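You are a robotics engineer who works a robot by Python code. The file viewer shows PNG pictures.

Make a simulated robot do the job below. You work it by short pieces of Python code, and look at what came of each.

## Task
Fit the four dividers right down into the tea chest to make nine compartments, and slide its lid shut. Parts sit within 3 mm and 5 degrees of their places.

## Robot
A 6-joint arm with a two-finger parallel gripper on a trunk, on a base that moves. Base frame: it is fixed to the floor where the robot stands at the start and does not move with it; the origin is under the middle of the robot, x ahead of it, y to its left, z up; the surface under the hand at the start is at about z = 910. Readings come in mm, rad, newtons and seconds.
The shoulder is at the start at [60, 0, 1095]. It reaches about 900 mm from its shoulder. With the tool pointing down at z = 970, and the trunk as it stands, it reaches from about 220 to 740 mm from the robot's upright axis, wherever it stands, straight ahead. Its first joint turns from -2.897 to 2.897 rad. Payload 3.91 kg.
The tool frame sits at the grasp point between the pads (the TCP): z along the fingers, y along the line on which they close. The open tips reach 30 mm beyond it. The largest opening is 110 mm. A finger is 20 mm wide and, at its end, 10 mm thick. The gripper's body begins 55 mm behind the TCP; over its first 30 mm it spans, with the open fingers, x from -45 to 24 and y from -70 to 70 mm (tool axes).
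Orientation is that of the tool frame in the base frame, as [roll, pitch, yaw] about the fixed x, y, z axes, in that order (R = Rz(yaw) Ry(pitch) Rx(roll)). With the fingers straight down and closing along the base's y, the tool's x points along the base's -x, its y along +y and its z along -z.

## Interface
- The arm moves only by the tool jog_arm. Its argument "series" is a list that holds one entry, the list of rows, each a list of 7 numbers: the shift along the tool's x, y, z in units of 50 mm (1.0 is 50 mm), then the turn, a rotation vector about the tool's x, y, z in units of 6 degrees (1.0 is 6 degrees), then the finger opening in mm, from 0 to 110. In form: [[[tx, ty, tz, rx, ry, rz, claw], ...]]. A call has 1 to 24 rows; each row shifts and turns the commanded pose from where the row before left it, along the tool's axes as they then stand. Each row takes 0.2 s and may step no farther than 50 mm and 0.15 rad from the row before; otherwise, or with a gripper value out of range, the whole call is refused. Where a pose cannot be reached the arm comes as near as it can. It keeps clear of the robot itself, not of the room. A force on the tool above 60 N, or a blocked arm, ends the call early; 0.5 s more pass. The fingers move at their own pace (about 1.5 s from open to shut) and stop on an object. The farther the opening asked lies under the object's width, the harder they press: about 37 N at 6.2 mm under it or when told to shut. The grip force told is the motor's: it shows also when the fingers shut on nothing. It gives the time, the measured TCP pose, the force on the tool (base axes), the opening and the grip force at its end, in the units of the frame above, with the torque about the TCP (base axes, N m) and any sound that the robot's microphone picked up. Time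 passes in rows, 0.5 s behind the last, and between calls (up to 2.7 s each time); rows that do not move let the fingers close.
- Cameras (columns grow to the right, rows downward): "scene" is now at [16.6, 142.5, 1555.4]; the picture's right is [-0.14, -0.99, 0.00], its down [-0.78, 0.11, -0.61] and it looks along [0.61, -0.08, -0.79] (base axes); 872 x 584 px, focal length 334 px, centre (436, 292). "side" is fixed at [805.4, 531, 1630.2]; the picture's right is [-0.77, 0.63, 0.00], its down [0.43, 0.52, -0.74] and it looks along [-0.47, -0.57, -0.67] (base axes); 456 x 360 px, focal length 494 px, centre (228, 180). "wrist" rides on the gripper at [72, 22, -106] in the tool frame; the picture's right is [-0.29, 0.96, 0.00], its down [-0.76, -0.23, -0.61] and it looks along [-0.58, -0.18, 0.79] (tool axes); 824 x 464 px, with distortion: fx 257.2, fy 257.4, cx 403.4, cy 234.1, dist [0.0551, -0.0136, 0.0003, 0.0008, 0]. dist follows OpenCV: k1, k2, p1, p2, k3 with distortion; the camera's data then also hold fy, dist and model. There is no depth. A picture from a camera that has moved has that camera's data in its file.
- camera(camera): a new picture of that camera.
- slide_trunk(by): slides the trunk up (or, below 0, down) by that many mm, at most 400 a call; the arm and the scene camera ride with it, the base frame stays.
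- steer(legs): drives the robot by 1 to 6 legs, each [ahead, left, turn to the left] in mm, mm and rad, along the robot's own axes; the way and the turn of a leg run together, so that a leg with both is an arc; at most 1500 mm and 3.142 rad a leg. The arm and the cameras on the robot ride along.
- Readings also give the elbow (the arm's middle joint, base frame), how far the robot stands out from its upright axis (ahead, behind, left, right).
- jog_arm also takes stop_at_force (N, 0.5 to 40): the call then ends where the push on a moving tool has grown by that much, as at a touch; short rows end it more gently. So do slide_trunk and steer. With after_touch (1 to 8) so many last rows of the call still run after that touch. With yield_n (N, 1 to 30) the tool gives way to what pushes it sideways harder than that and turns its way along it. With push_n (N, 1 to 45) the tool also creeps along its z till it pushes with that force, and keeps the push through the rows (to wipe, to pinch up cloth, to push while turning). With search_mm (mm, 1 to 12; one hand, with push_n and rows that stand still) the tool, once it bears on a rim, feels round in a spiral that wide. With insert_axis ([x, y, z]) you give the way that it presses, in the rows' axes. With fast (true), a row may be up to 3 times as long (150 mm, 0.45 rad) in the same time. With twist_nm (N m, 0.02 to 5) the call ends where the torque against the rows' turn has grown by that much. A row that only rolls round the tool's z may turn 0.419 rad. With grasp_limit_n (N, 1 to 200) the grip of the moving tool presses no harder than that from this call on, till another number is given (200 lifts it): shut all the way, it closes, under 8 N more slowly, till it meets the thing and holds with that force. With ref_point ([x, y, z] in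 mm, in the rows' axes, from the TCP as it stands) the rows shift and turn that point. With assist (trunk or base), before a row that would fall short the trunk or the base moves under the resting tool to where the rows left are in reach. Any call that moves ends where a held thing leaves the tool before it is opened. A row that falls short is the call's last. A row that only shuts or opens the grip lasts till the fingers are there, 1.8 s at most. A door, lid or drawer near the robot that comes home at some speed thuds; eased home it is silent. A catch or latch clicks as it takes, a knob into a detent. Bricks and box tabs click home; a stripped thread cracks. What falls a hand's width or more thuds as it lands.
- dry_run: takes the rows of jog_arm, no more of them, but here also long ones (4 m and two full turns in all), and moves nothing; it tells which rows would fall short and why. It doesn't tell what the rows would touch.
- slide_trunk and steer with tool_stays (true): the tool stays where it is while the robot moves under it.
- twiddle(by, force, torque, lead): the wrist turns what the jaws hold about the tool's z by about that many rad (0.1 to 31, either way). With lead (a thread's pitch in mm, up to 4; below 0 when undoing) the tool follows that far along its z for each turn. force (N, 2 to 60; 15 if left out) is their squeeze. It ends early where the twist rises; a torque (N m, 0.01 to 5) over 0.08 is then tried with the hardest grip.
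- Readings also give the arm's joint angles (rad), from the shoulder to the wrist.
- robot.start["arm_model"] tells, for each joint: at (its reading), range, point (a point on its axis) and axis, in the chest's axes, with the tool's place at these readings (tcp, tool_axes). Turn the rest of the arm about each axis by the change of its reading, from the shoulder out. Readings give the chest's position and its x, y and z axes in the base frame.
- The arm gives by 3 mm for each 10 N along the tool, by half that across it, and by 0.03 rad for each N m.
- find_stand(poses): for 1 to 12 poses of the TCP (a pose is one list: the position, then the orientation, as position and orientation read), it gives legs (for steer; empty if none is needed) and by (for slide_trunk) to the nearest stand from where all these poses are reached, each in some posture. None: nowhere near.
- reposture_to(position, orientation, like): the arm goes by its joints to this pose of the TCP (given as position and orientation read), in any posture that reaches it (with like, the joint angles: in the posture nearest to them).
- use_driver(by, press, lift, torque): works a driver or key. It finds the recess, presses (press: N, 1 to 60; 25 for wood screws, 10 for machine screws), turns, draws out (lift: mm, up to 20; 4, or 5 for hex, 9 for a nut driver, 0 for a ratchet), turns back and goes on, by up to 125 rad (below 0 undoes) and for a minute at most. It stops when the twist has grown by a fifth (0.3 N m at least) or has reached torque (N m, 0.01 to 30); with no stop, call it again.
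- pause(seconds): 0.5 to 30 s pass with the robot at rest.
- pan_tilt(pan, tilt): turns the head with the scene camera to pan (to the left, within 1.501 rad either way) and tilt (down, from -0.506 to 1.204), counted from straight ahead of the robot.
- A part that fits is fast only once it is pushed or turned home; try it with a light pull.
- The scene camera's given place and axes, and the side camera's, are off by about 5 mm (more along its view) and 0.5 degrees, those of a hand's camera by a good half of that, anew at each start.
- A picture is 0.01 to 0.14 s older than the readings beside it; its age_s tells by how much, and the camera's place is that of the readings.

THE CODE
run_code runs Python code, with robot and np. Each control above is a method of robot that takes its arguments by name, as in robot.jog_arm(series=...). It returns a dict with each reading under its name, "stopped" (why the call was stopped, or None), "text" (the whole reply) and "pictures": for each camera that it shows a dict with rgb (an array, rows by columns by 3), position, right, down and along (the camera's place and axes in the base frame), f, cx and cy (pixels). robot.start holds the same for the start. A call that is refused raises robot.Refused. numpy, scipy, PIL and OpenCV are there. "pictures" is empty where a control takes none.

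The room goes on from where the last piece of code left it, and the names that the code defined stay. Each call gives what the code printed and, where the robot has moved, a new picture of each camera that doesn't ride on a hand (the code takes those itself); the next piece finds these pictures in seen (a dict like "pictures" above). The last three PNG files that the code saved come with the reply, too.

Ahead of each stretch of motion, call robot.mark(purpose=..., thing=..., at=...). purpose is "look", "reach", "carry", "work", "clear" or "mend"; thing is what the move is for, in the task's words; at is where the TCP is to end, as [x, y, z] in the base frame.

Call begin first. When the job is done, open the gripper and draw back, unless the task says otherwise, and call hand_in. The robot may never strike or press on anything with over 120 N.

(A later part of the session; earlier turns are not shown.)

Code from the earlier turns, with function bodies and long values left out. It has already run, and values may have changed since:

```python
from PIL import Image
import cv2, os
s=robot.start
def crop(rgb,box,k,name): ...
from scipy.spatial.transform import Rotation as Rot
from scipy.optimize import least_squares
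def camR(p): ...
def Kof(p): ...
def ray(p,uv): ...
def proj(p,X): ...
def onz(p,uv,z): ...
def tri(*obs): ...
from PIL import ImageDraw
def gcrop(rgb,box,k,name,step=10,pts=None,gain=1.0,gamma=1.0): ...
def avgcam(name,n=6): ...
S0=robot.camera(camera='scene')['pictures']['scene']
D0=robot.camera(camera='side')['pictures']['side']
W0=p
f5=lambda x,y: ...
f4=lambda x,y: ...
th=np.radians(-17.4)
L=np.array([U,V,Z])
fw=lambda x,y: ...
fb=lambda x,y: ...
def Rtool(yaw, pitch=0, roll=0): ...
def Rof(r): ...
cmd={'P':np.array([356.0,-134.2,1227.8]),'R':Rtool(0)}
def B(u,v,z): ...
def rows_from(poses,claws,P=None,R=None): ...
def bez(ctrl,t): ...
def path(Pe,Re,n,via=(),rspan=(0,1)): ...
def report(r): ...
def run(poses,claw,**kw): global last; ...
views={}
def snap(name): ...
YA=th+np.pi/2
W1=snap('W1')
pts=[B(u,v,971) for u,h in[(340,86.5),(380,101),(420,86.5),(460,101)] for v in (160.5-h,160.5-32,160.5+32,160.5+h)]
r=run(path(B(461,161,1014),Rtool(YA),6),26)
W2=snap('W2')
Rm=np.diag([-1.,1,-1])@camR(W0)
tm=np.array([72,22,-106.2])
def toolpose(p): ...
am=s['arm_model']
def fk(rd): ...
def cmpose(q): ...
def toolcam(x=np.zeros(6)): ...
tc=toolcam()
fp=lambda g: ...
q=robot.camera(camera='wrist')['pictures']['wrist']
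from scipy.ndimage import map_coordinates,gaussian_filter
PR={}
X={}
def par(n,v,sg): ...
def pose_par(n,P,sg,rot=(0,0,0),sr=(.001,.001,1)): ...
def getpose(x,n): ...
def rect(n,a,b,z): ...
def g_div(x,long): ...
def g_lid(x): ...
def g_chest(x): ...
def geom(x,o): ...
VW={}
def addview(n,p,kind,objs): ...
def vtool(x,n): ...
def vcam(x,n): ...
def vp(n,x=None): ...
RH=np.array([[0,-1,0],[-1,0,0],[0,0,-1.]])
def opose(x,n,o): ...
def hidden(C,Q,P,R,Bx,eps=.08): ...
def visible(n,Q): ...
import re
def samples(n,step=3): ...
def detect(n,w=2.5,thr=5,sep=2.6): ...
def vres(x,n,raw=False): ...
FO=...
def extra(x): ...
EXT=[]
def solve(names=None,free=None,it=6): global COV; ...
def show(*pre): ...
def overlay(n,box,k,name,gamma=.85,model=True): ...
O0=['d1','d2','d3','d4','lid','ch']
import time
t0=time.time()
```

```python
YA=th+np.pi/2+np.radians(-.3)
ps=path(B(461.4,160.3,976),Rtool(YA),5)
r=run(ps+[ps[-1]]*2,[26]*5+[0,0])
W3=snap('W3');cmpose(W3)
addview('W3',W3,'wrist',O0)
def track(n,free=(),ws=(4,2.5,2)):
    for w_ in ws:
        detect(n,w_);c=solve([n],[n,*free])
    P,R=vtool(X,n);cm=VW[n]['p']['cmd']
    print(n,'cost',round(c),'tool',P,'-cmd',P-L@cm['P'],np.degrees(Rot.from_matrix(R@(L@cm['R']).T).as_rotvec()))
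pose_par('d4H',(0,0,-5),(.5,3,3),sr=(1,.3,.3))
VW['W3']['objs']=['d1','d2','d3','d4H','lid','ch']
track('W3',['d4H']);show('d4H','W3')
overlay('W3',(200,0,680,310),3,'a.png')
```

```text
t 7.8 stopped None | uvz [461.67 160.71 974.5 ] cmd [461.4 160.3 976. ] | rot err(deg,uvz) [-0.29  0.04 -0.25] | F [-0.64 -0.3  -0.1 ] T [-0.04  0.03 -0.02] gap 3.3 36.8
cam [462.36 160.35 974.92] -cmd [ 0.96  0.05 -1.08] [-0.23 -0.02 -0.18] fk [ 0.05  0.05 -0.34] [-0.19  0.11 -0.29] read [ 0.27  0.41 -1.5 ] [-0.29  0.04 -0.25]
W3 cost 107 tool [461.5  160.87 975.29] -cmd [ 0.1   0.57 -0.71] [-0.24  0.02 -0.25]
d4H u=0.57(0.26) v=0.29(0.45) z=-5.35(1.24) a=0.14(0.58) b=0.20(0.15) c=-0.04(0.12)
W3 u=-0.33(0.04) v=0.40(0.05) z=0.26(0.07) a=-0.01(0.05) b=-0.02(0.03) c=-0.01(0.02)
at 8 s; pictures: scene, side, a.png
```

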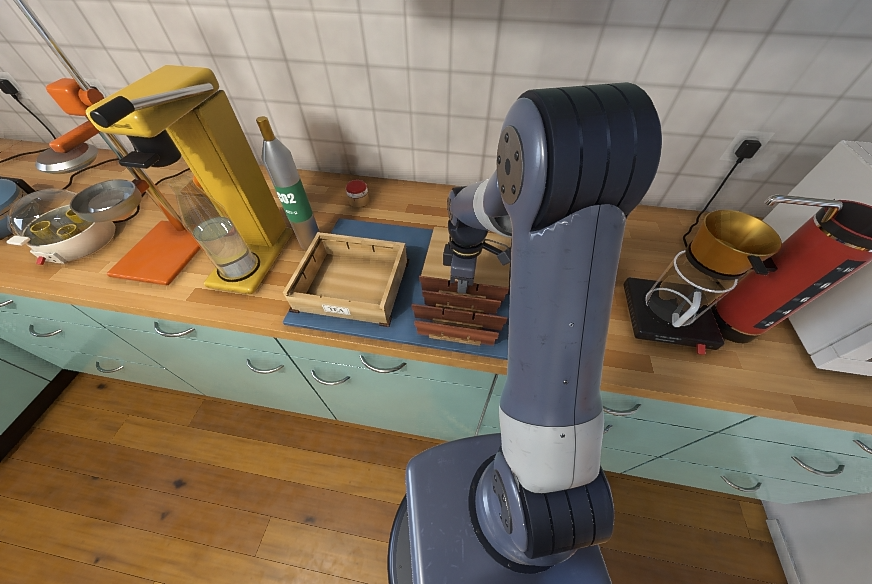

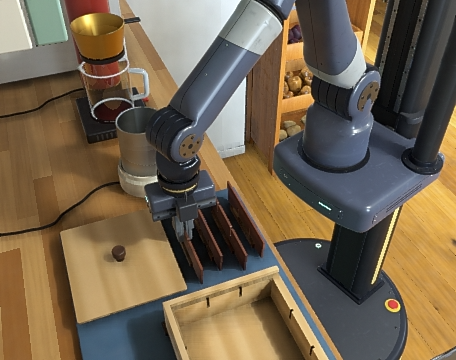

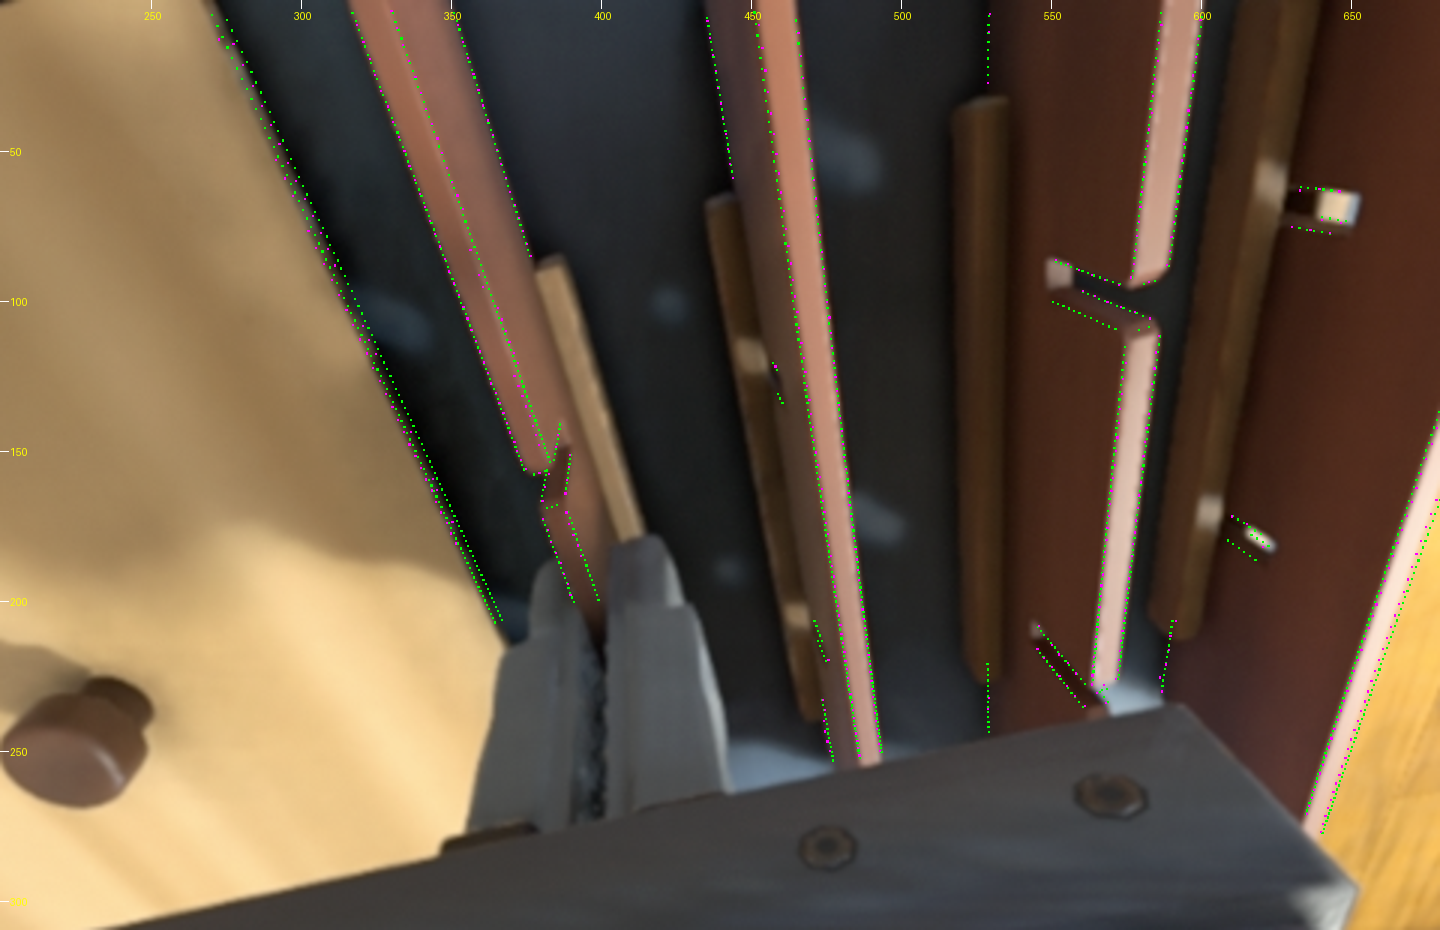

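```python
robot.mark(purpose='carry',thing='first long divider',at=B(475.2,424.8,982).tolist())
ps=path(B(474,398,1110),Rtool(YA),16,via=[B(461.4,160.3,1080),B(461.4,160.3,1140),B(466,250,1135)])
print(np.array([L@p[0] for p in ps]))
r=run(ps,0)
def look(n,objs,free=(),ws=(4,2.5,2),others=False):
    p=snap(n);addview(n,p,'wrist',objs);VW[n]['skip']=list(SK);track(n,free,ws)
    if others:
        for k,c in(('S','scene'),('D','side')):
            m=k+n[1:];addview(m,avgcam(c,3),c,objs);VW[m]['tool']=n;VW[m]['skip']=list(SK)
SK=['ch:fl']
look('W4',['d1','d2','d3','d4H','lid','ch'],['d4H'],others=True);cmpose(views['W4']);show('d4H')
overlay('W4',(230,0,630,300),4,'a.png');overlay('W4',(230,0,630,300),4,'b.png',model=False,gamma=1.2)
```

```text
[[ 461.4   160.3   984.02]
 [ 461.4   160.35  997.  ]
 [ 461.42  160.64 1014.66]
 [ 461.48  161.77 1036.49]
 [ 461.66  165.27 1061.67]
 [ 462.15  174.7  1088.19]
 [ 463.2   195.04 1110.06]
 [ 464.72  223.88 1121.37]
 [ 466.34  254.78 1124.89]
 [ 467.94  284.91 1124.48]
 [ 469.44  313.04 1122.2 ]
 [ 470.79  338.27 1119.19]
 [ 471.95  359.88 1116.12]
 [ 472.88  377.31 1113.41]
 [ 473.57  390.1  1111.32]
 [ 474.    398.   1110.  ]]
t 12.0 stopped None | uvz [ 474.58  395.73 1108.5 ] cmd [ 474.  398. 1110.] | rot err(deg,uvz) [-0.29 -0.03 -0.25] | F [-0.51 -0.05 -0.9 ] T [-0.01 -0.01  0.01] gap 3.3 37.2
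W4 cost 68 tool [ 473.82  398.16 1109.39] -cmd [-0.18  0.16 -0.61] [-0.18 -0.03 -0.21]
cam [ 473.61  397.18 1109.16] -cmd [-0.39 -0.82 -0.84] [-0.29 -0.05 -0.12] fk [-0.68 -0.25 -0.63] [-0.23 -0.03 -0.14] read [ 0.58 -2.27 -1.5 ] [-0.29 -0.03 -0.25]
d4H u=0.83(0.26) v=0.87(0.48) z=-7.71(1.35) a=0.45(0.58) b=0.21(0.17) c=0.09(0.13)
at 12 s; pictures: scene, side, a.png, b.png
```

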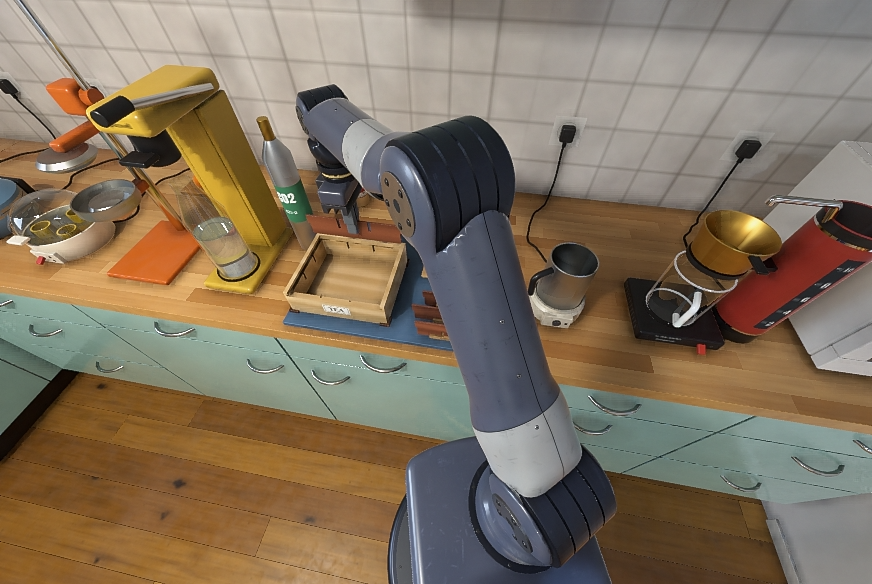

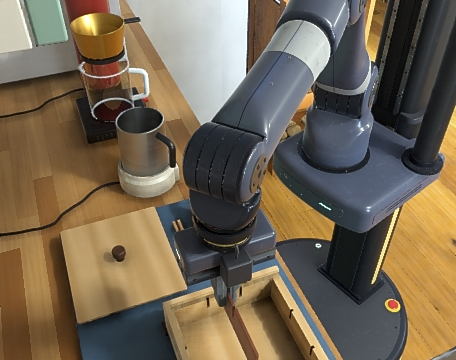

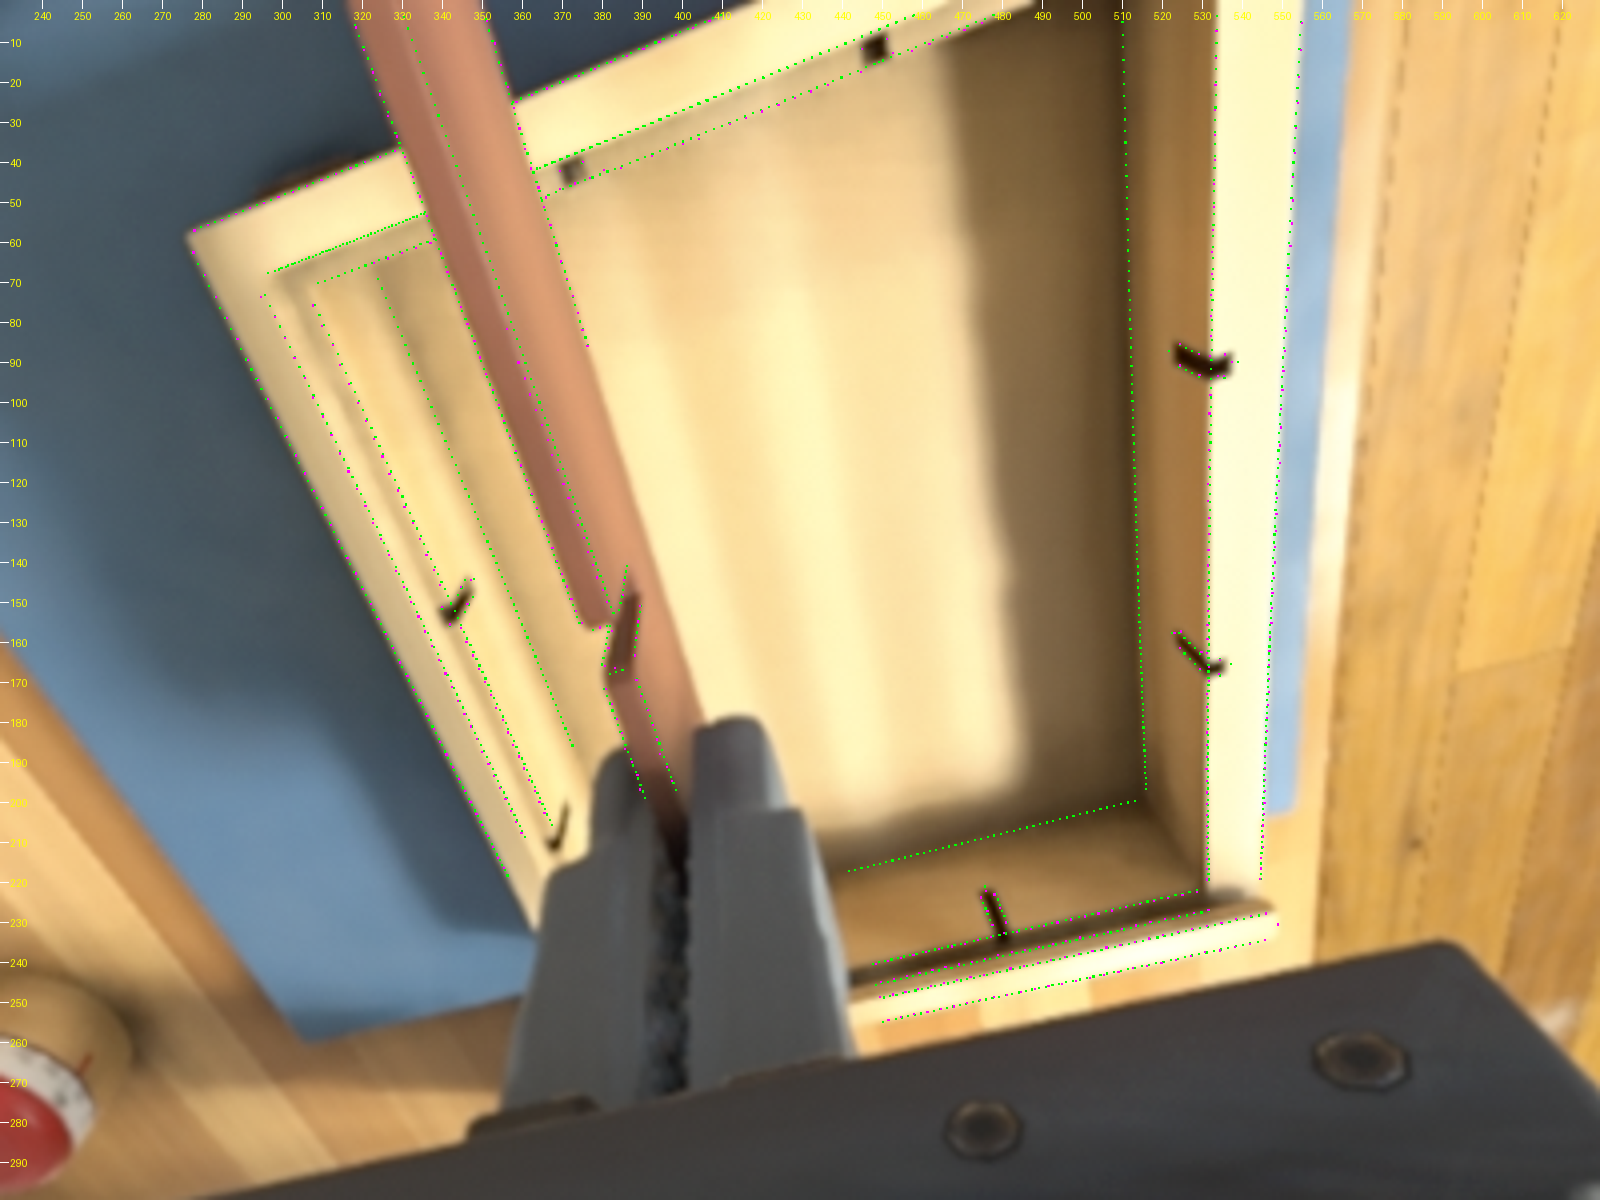

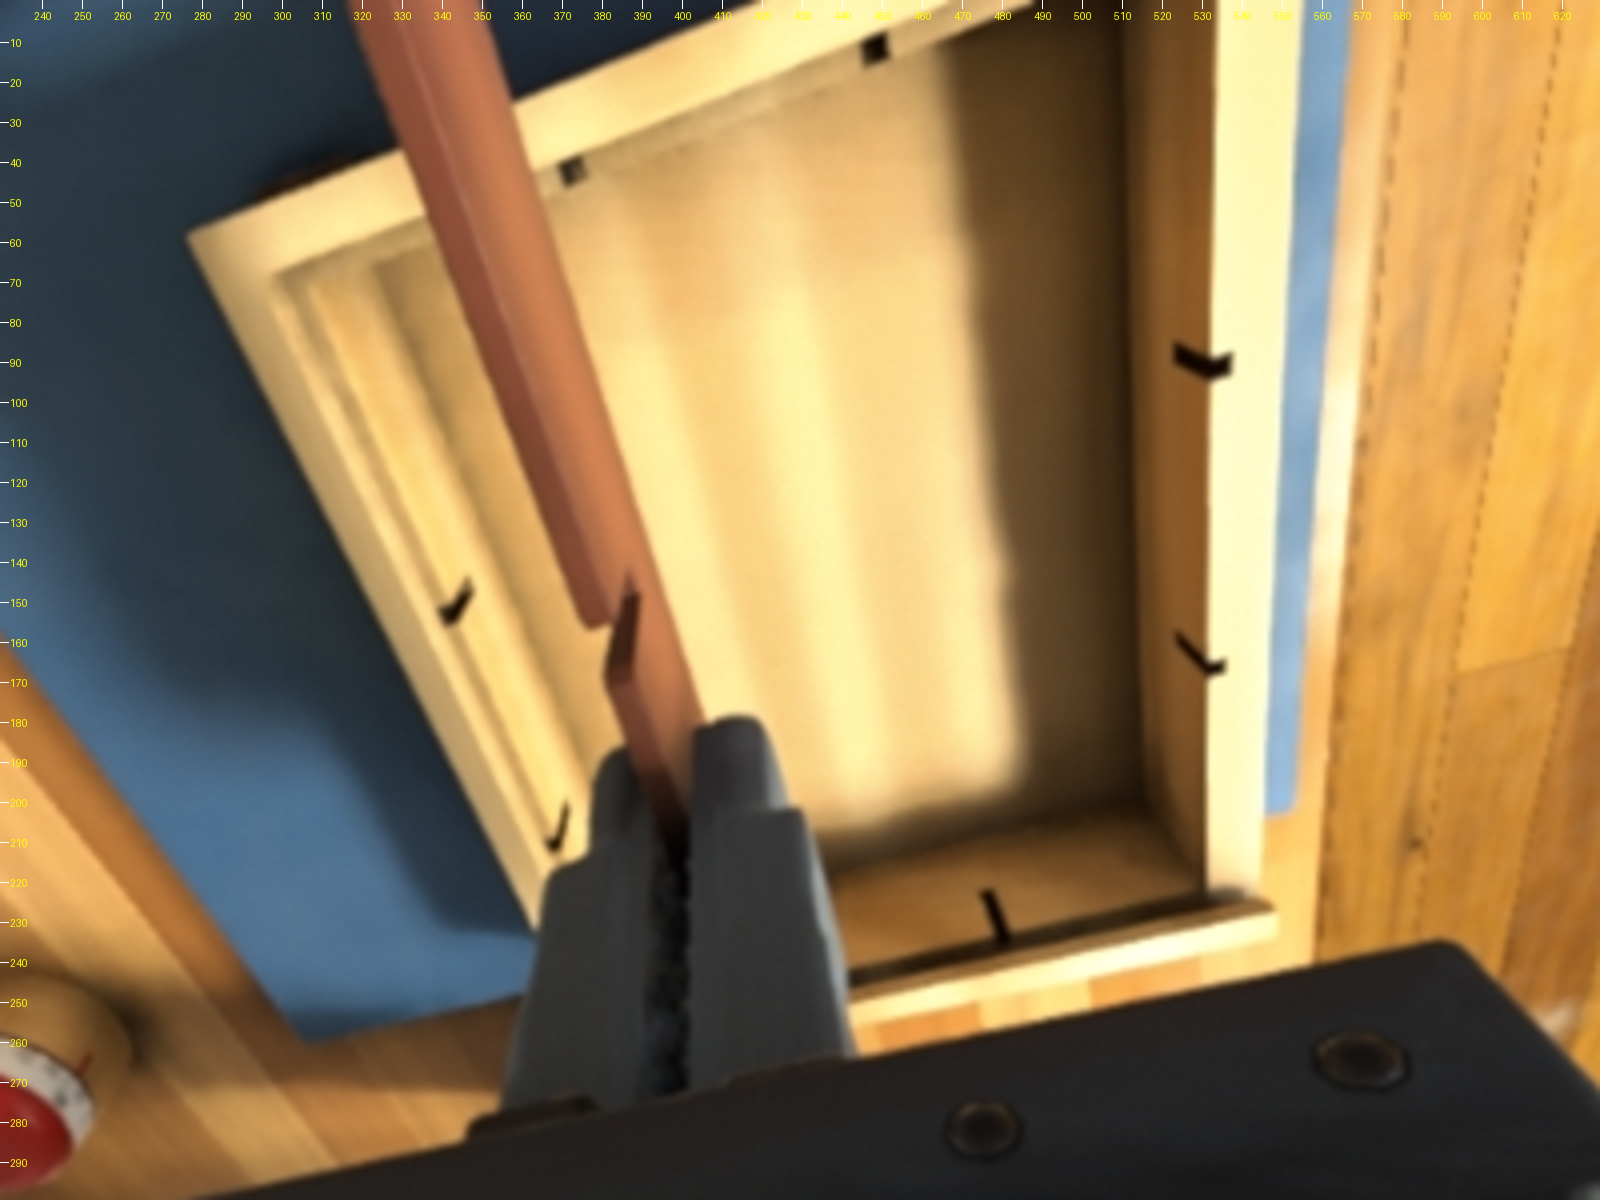

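```python
def tie(o,n):
    def f(x):
        P,R=opose(x,n,o+'H');P0,R0=getpose(x,o);d=P-P0;e=np.degrees(Rot.from_matrix(R@R0.T).as_rotvec())
        return [d[1]/.25,d[2]/.25,e[0]/.08,d[0]/.7,e[2]/.5]
    return f
EXT.append(tie('d4','W3'))
X['d4H.z']=-4.3;X['d4H.u']=.2;X['d4H.v']=0;X['d4H.a']=.24
X['ds']=4;X['ws']=5.2;X['hs']=21;X['lidT']=4
for n in('S4','D4'):VW[n]['objs']=['d4H','ch']
for n in VW:VW[n]['skip']=['ch:fl','lid:b']
def refit(names=None,rounds=2,w_=2):
    for i in range(rounds):
        for n in names or VW:detect(n,w_ if VW[n]['kind']=='wrist' else w_*.75)
        c=solve(it=8)
    print('cost',c)
refit(rounds=3)
show('','d4','d4H','ch','mount','scene','side','W3','W4')
overlay('W4',(330,0,480,70),10,'a.png');overlay('S4',(275,190,415,330),8,'b.png');overlay('D4',(150,250,340,360),7,'c.png')
for k,e in vres(X,'W4',True).items():print(k,len(e),round(e.mean(),2),round(e.std(),2),end='; ')
```

```text
cost 403.74433010892574
 T=3.87(0.03) H=47.68(0.16) He=22.00(5.00) LeL=101.36(0.24) LbL=97.12(0.24) LeS=86.14(0.23) LbS=81.98(0.21) SL=32.73(0.07) SS=27.62(0.07) Ws=5.38(0.05) lidA=91.23(0.18) lidB=105.29(0.21) lidT=5.00(2.00) a=82.90(0.15) b=97.94(0.19) A=96.07(0.16) Bv=111.05(0.20) al=87.23(0.18) bl=101.78(0.23) ht=10.97(0.16) hg=4.71(0.25) hf=51.00(4.00) sa=27.62(0.07) sb=32.74(0.08) ws=4.07(0.12) ds=3.54(0.20) hs=21.63(0.47) hb=55.28(0.31) bg=106.00(2.00)
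d4 u=461.24(0.31) v=160.45(0.37) z=971.21(0.66) a=0.00(0.00) b=0.00(0.00) c=-0.37(0.09)
d4H u=0.18(0.21) v=-0.07(0.34) z=-4.30(0.61) a=0.23(0.09) b=0.12(0.09) c=0.01(0.10)
ch u=447.63(0.46) v=423.78(0.58) z=979.10(0.69) a=0.00(0.00) b=0.00(0.00) c=-0.25(0.09)
mount u=1.24(0.33) v=0.28(0.26) z=0.25(0.55) a=0.19(0.04) b=-0.26(0.05) c=-0.19(0.09)
scene u=5.15(1.32) v=-2.43(1.43) z=-2.85(1.51) a=0.05(0.10) b=0.04(0.11) c=0.26(0.11)
side u=3.05(1.13) v=3.69(1.48) z=-0.21(1.40) a=-0.13(0.09) b=0.16(0.07) c=-0.03(0.09)
W3 u=-0.16(0.25) v=0.06(0.25) z=0.41(0.29) a=-0.00(0.05) b=0.01(0.04) c=-0.00(0.03)
W4 u=0.01(0.39) v=0.52(0.39) z=0.02(0.30) a=0.03(0.05) b=0.02(0.05) c=-0.00(0.04)
('d4H', 'top-10') 29 1.04 0.38; ('d4H', 'top-11') 9 -0.05 0.2; ('d4H', 'bot-1-1') 17 -0.07 0.15; ('d4H', 'slot-1-1-1') 2 0.11 0.19; ('d4H', 'slot-1-11') 4 -0.15 0.11; ('d4H', 'top10') 37 -0.34 0.16; ('d4H', 'top11') 9 -0.44 0.31; ('d4H', 'st-1-1') 1 0.67 0.0; ('d4H', 'slot1-11') 3 0.61 0.1; ('lid', 'tB') 4 -0.03 0.02; ('ch', 'inF') 52 0.36 0.25; ('ch', 'inB') 33 0.33 0.09; ('ch', 'inR') 31 -0.09 0.36; ('ch', 'inL') 25 -0.19 0.12; ('ch', 'outF') 51 -0.15 0.12; ('ch', 'outB') 41 -0.1 0.09; ('ch', 'outR') 28 0.0 0.06; ('ch', 'outL') 28 -0.1 0.13; ('ch', 'lipB') 36 0.14 0.12; ('ch', 'sh-1-1-1') 1 0.07 0.0; ('ch', 'fv-1-1-1') 1 -0.12 0.0; ('ch', 'fh-1-1-1') 1 0.07 0.0; ('ch', 'sh-1-11') 1 -0.04 0.0; ('ch', 'fv-1-11') 1 0.09 0.0; ('ch', 'fh-1-11') 1 -0.29 0.0; ('ch', 'fe-1') 1 -0.01 0.0; ('ch', 'fbot-1-1') 1 -0.21 0.0; ('ch', 'sh1-1-1') 1 0.38 0.0; ('ch', 'fv1-1-1') 1 0.1 0.0; ('ch', 'fh1-1-1') 1 0.16 0.0; ('ch', 'sh1-11') 1 -0.14 0.0; ('ch', 'fv1-11') 1 -0.17 0.0; ('ch', 'fh1-11') 1 0.21 0.0; ('ch', 'fbot1-1') 1 -0.06 0.0; ('ch', 'lipL') 29 0.09 0.06; ('ch', 'lipuL') 25 0.16 0.09; ('ch', 'lipFL') 1 0.04 0.0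; ('ch', 'sv-11-1') 2 -0.17 0.0; ('ch', 'fv-11-1') 2 0.47 0.16; ('ch', 'sv-111') 2 0.16 0.02; ('ch', 'fv-111') 2 0.13 0.01; ('ch', 'fe1') 1 0.04 0.0; ('ch', 'sbot-11') 1 0.08 0.0;
at 12 s; pictures: a.png, b.png, c.png
```

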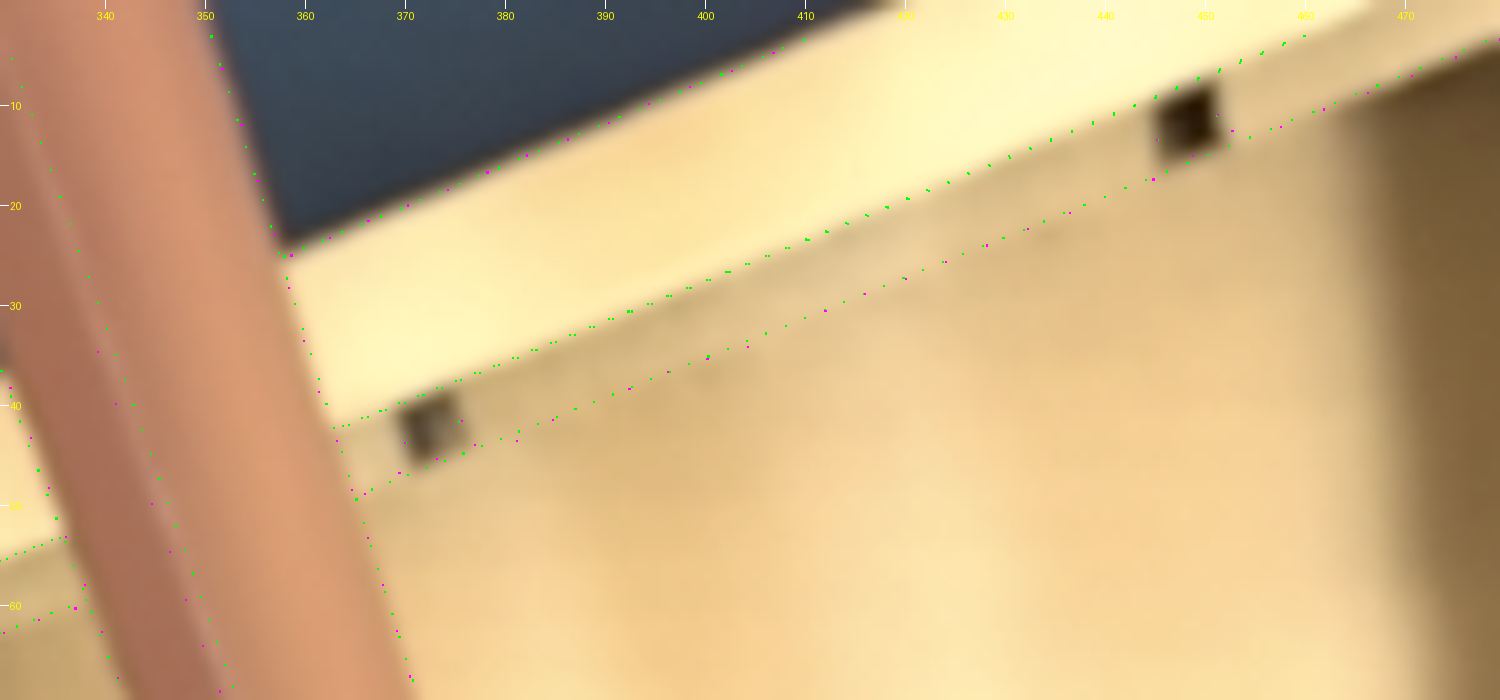

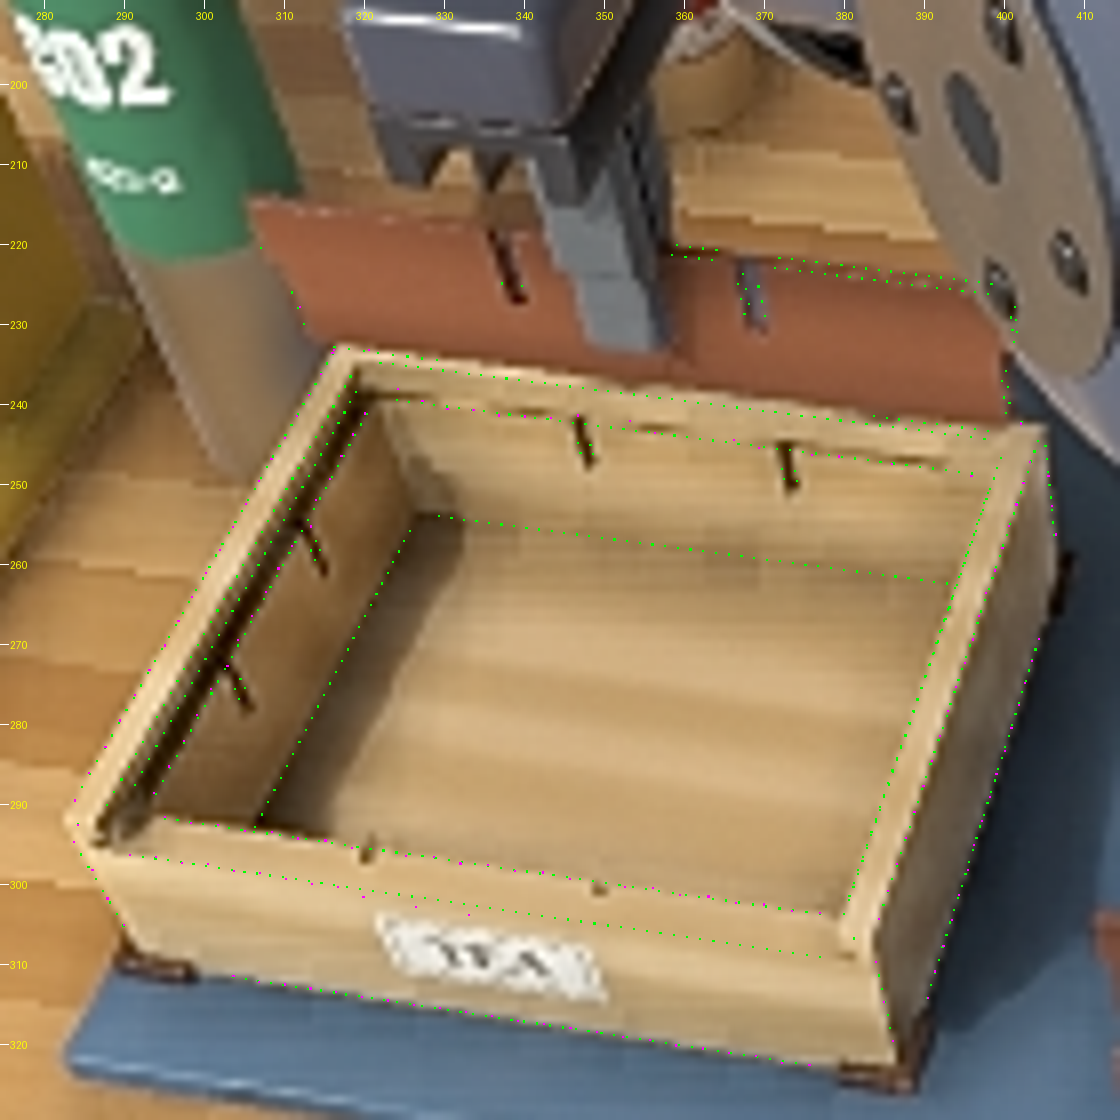

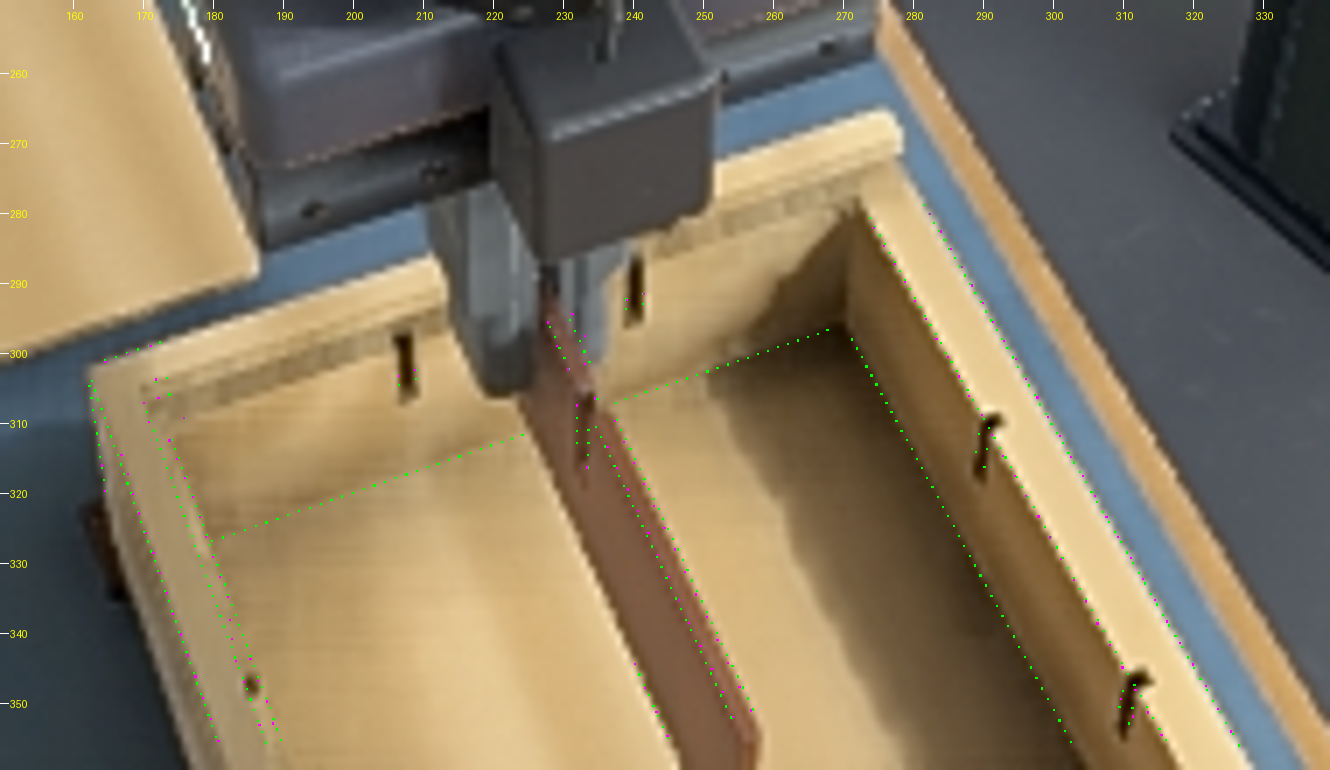

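```python
par('blw',0,1);par('blo',0,1)
def detect(n,w=2.5,thr=5,sep=2.6):
    v=VW[n];v['obs']={};v['con']={};sm=samples(n);dense=samples(n,1)
    if 'lin' not in v: v['lin']=gaussian_filter((v['p']['rgb']/255.)**2.2,(.5,.5,0))
    DU=np.vstack([q[2] for q in dense]);DT=np.vstack([q[3] for q in dense]);DK=np.concatenate([[q[0]+q[1]]*len(q[2]) for q in dense])
    ss=np.arange(-w-2.5,w+2.51,.25)
    if v['kind']!='wrist':sep=sep*.7
    for o,k,uv,tg in sm:
        if any(re.match(z,o+':'+k) for z in v['skip']):continue
        pts=[];con=[];oth=DK!=o+k
        for c,t in zip(uv,tg):
            nn=np.array([-t[1],t[0]]);dd=DU-c;dn=np.abs(dd@nn)
            if np.any(oth&(dn<sep)&(dn>.4)&(np.abs(dd@t)<1.2)&(np.abs(DT@t)>.8)):continue
            g=c+ss[:,None,None]*nn+np.array([-.8,0,.8])[None,:,None]*t
            pr=np.stack([map_coordinates(v['lin'][...,ch],[g[...,1],g[...,0]],order=1,mode='nearest').mean(1) for ch in range(3)],1)
            gr=np.linalg.norm(pr[4:]-pr[:-4],axis=1);sc=ss[2:-2]
            j=np.argmax(gr*np.exp(-(sc/w)**2/2)*(np.abs(sc)<=w))
            while 0<j<len(gr)-1 and max(gr[j-1],gr[j+1])>gr[j]: j+=1 if gr[j+1]>gr[j-1] else -1
            if abs(sc[j])>w-.2:continue
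            if np.linalg.norm(pr[j+4]**(1/2.2)-pr[j]**(1/2.2))*255<thr:continue
            cf=np.polyfit(sc[j-3:j+4],gr[j-3:j+4],2)
            if cf[0]>=0:continue
            s0=-cf[1]/2/cf[0]
            if abs(s0-sc[j])<.7:
                pts.append(c+s0*nn);hi,lo=pr[j+10].mean(),pr[j-6].mean();con.append((hi**2-lo**2)*nn)
        if pts and len(pts)>=.25*len(uv):
            pts=np.array(pts);pc={**v['p'],'right':[1,0,0],'down':[0,1,0],'along':[0,0,1]}
            rs=ray(pc,pts).reshape(-1,3);v['obs'][(o,k)]=(pts,rs/rs[:,2:]);v['con'][(o,k)]=np.array(con)
def vres(x,n,raw=False):
    v=VW[n];C,Rc=vcam(x,n);out={};G={};bl=x['blw' if v['kind']=='wrist' else 'blo']
    for (o,k),(pts,rs) in v['obs'].items():
        if o not in G:
            P,R=opose(x,n,o);G[o]=(Rc.T@(P-C),Rc.T@R,geom(x,o)[0])
        P,R,E=G[o];a=P+R@E[k][0];b=P+R@E[k][1]
        N=np.array([a[1]*b[2]-a[2]*b[1],a[2]*b[0]-a[0]*b[2],a[0]*b[1]-a[1]*b[0]]);N/=np.hypot(N[0],N[1])
        e=(rs@N)*v['p']['f']+bl*(v['con'][(o,k)]@N[:2])
        out[(o,k)]=e if raw else np.sign(e)*np.sqrt(np.log1p((e/.4)**2))*.4/.25*min(1,np.sqrt(4/len(e)))
    return out if raw else (np.concatenate(list(out.values())) if out else np.zeros(0))
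refit(rounds=3)
show('','d4','d4H','ch','mount','scene','side','W3','W4')
def resid(n):
    print(n,'; '.join('%s:%s n%d %.2f'%(*k,len(e),np.median(e)) for k,e in vres(X,n,True).items()))
resid('W4');resid('W3')
```

```text
cost 489.29349228400446
 T=3.63(0.02) H=47.37(0.14) He=22.00(5.00) LeL=101.31(0.24) LbL=97.45(0.22) LeS=86.32(0.21) LbS=82.41(0.18) SL=32.69(0.07) SS=27.66(0.06) Ws=5.37(0.05) lidA=90.97(0.16) lidB=104.88(0.20) lidT=5.00(2.00) a=82.89(0.14) b=97.86(0.17) A=95.88(0.15) Bv=110.77(0.19) al=87.24(0.16) bl=101.79(0.18) ht=11.15(0.13) hg=5.34(0.19) hf=51.00(4.00) sa=27.63(0.06) sb=32.70(0.07) ws=4.77(0.11) ds=3.84(0.17) hs=22.29(0.36) hb=54.93(0.27) bg=106.00(2.00) blw=-0.06(0.08) blo=0.18(0.15)
d4 u=461.05(0.31) v=160.51(0.37) z=971.08(0.66) a=0.00(0.00) b=0.00(0.00) c=-0.33(0.09)
d4H u=0.11(0.21) v=0.03(0.34) z=-4.15(0.60) a=0.20(0.09) b=0.20(0.09) c=0.07(0.10)
ch u=447.56(0.45) v=423.67(0.57) z=978.94(0.68) a=0.00(0.00) b=0.00(0.00) c=-0.33(0.09)
mount u=0.89(0.32) v=0.12(0.25) z=0.30(0.55) a=0.12(0.04) b=-0.17(0.05) c=-0.16(0.09)
scene u=6.47(1.23) v=-1.24(1.26) z=-1.84(1.39) a=-0.02(0.09) b=0.17(0.10) c=0.21(0.11)
side u=2.32(1.08) v=1.86(1.40) z=0.25(1.30) a=-0.03(0.08) b=0.09(0.06) c=-0.08(0.09)
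W3 u=-0.38(0.25) v=0.08(0.25) z=0.19(0.28) a=0.00(0.05) b=-0.02(0.04) c=0.03(0.03)
W4 u=0.09(0.39) v=0.37(0.39) z=0.10(0.28) a=0.06(0.05) b=0.03(0.05) c=-0.03(0.04)
W4 d4H:top-10 n35 0.72; d4H:top-11 n9 -0.44; d4H:bot-1-1 n17 0.19; d4H:slot-1-1-1 n3 -0.02; d4H:slot-1-11 n4 0.24; d4H:top10 n37 0.05; d4H:top11 n9 -0.05; d4H:st-1-1 n1 0.69; d4H:slot1-11 n3 -0.08; lid:tB n4 0.01; ch:inF n51 0.27; ch:inB n35 0.39; ch:inR n31 -0.05; ch:inL n25 0.03; ch:outF n51 -0.37; ch:outB n41 -0.27; ch:outR n28 -0.02; ch:outL n28 -0.18; ch:lipB n36 0.10; ch:lipR n36 -0.09; ch:lipuR n35 0.07; ch:sh-1-1-1 n1 -0.07; ch:fv-1-1-1 n1 -0.03; ch:fh-1-1-1 n1 0.18; ch:sh-1-11 n1 -0.11; ch:fv-1-11 n1 -0.01; ch:fh-1-11 n1 -0.21; ch:fe-1 n1 0.07; ch:sbot-1-1 n1 -0.53; ch:fbot-1-1 n1 -0.11; ch:sh1-1-1 n1 -0.02; ch:fv1-1-1 n1 0.08; ch:fh1-1-1 n1 0.10; ch:sh1-11 n1 -0.14; ch:fv1-11 n1 -0.11; ch:fh1-11 n1 0.18; ch:sbot1-1 n1 0.18; ch:fbot1-1 n1 0.05; ch:lipL n29 0.05; ch:lipuL n24 0.22; ch:lipFL n1 -0.06; ch:sv-11-1 n2 -0.02; ch:fv-11-1 n1 0.32; ch:fh-11-1 n1 0.25; ch:sv-111 n2 -0.05; ch:fv-111 n2 0.01; ch:fh-111 n1 -0.41; ch:fe1 n1 -0.06; ch:sbot-11 n1 0.07; ch:fbot-11 n1 0.04
W3 d1:top-10 n55 1.12; d1:slot-1-11 n2 -0.00; d1:slot-111 n1 0.26; d1:top10 n56 -0.30; d1:slot1-1-1 n2 0.66; d1:slot1-11 n3 -0.20; d1:bot11 n6 -0.20; d1:slot11-1 n2 -0.03; d1:slot111 n1 0.59; d2:top-10 n16 0.18; d2:top-11 n29 0.42; d2:slot-1-11 n6 0.15; d2:slot-111 n2 0.20; d2:top10 n17 -0.18; d2:top11 n29 -0.29; d2:bot1-1 n2 0.03; d2:slot1-1-1 n6 -0.08; d2:st-1-1 n1 0.64; d2:bot11 n2 -0.14; d2:slot11-1 n6 -0.04; d2:st1-1 n1 1.65; d2:slot111 n7 -0.22; d3:top-10 n57 0.10; d3:top10 n58 -0.37; d3:bot1-1 n11 -0.10; d3:slot1-1-1 n1 0.07; d3:slot1-11 n1 -1.57; d3:bot11 n6 0.39; d3:slot111 n1 -0.86; d4H:top-10 n34 1.10; d4H:top-11 n6 0.30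; d4H:bot-1-1 n17 -0.10; d4H:slot-1-1-1 n2 -0.10; d4H:slot-1-11 n4 0.21; d4H:top10 n37 0.03; d4H:top11 n9 0.18; d4H:st-1-1 n1 0.67; d4H:slot1-11 n3 0.18; lid:tF n38 0.09; lid:tB n31 -0.05; lid:tR n36 0.02
at 12 s; pictures: none, as the robot has not moved
```

```python
def slotpose(o,side,h):
    # pose of the divider (origin: middle of its top edge) with its top h over the ledge
    Pc,Rc=getpose(X,'ch')
    if o[1] in '24': return Pc+Rc@np.array([side*X['sa'],0,h]),Rc
    return Pc+Rc@np.array([0,side*X['sb'],h]),Rc@Rot.from_euler('z',-90,degrees=True).as_matrix()
def tool_for(o,P,R):
    Ph,Rh=getpose(X,o);Rt=R@Rh.T@RH.T;return P-Rt@RH@Ph,Rt
def aim(n,P,R,gain=1):
    # command that puts the tool at the layout pose P,R, given the error seen in view n
    Pa,Ra=vtool(X,n);c=VW[n]['p']['cmd'];dP=Pa-L@c['P'];dR=Rot.from_matrix(Ra@(L@c['R']).T).as_rotvec()
    return L.T@(P-gain*dP),L.T@Rot.from_rotvec(-gain*dR).as_matrix()@R
def err(n,o,side):
    P,R=opose(X,n,o);P0,R0=slotpose(o,side,0);Rc=getpose(X,'ch')[1]
    print(n,'divider off (u,v,top over ledge)',Rc.T@(P-P0),'deg',np.degrees(Rot.from_matrix(R@R0.T).as_rotvec()))
SK=['ch:fl','lid:b']
for n in('W3','W4'):VW[n]['skip']=SK+['d.H:top-1']
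refit(['W3','W4'],1);show('d4H','ch')
P,R=aim('W4',*tool_for('d4H',*slotpose('d4H',1,X['H']+4)))
r=run(path(P,R,10,via=[P+[0,0,65],P+[0,0,45]]),0)
SK=['ch:fl','lid:b','d.H:top-1']
look('W5',['d4H','ch'],others=True);cmpose(views['W5']);err('W5','d4H',1)
overlay('W5',(180,0,660,300),3,'a.png');overlay('S5',(275,190,415,330),8,'b.png');overlay('D5',(150,250,340,360),7,'c.png')
```

```text
cost 465.3557631439698
d4H u=0.09(0.21) v=-0.02(0.34) z=-4.14(0.60) a=0.20(0.09) b=0.16(0.09) c=0.06(0.10)
ch u=447.56(0.45) v=423.67(0.57) z=978.95(0.68) a=0.00(0.00) b=0.00(0.00) c=-0.33(0.09)
t 14.5 stopped None | uvz [ 476.66  423.52 1034.3 ] cmd [ 475.16  424.29 1035.32] | rot err(deg,uvz) [-0.29  0.12 -0.35] | F [-0.03  0.1  -0.5 ] T [ 0.02  0.04 -0.02] gap 3.3 36.7
W5 cost 36 tool [ 474.58  423.34 1035.26] -cmd [-0.59 -0.95 -0.06] [-0.28  0.12 -0.3 ]
cam [ 474.56  424.36 1034.97] -cmd [-0.6   0.07 -0.35] [-0.18  0.18 -0.35] fk [-0.58 -1.    0.44] [-0.24  0.12 -0.34] read [ 1.5  -0.77 -1.02] [-0.29  0.12 -0.35]
W5 divider off (u,v,top over ledge) [-0.52 -0.21 52.17] deg [-0.07  0.13 -0.1 ]
at 14 s; pictures: scene, side, a.png, b.png, c.png
```

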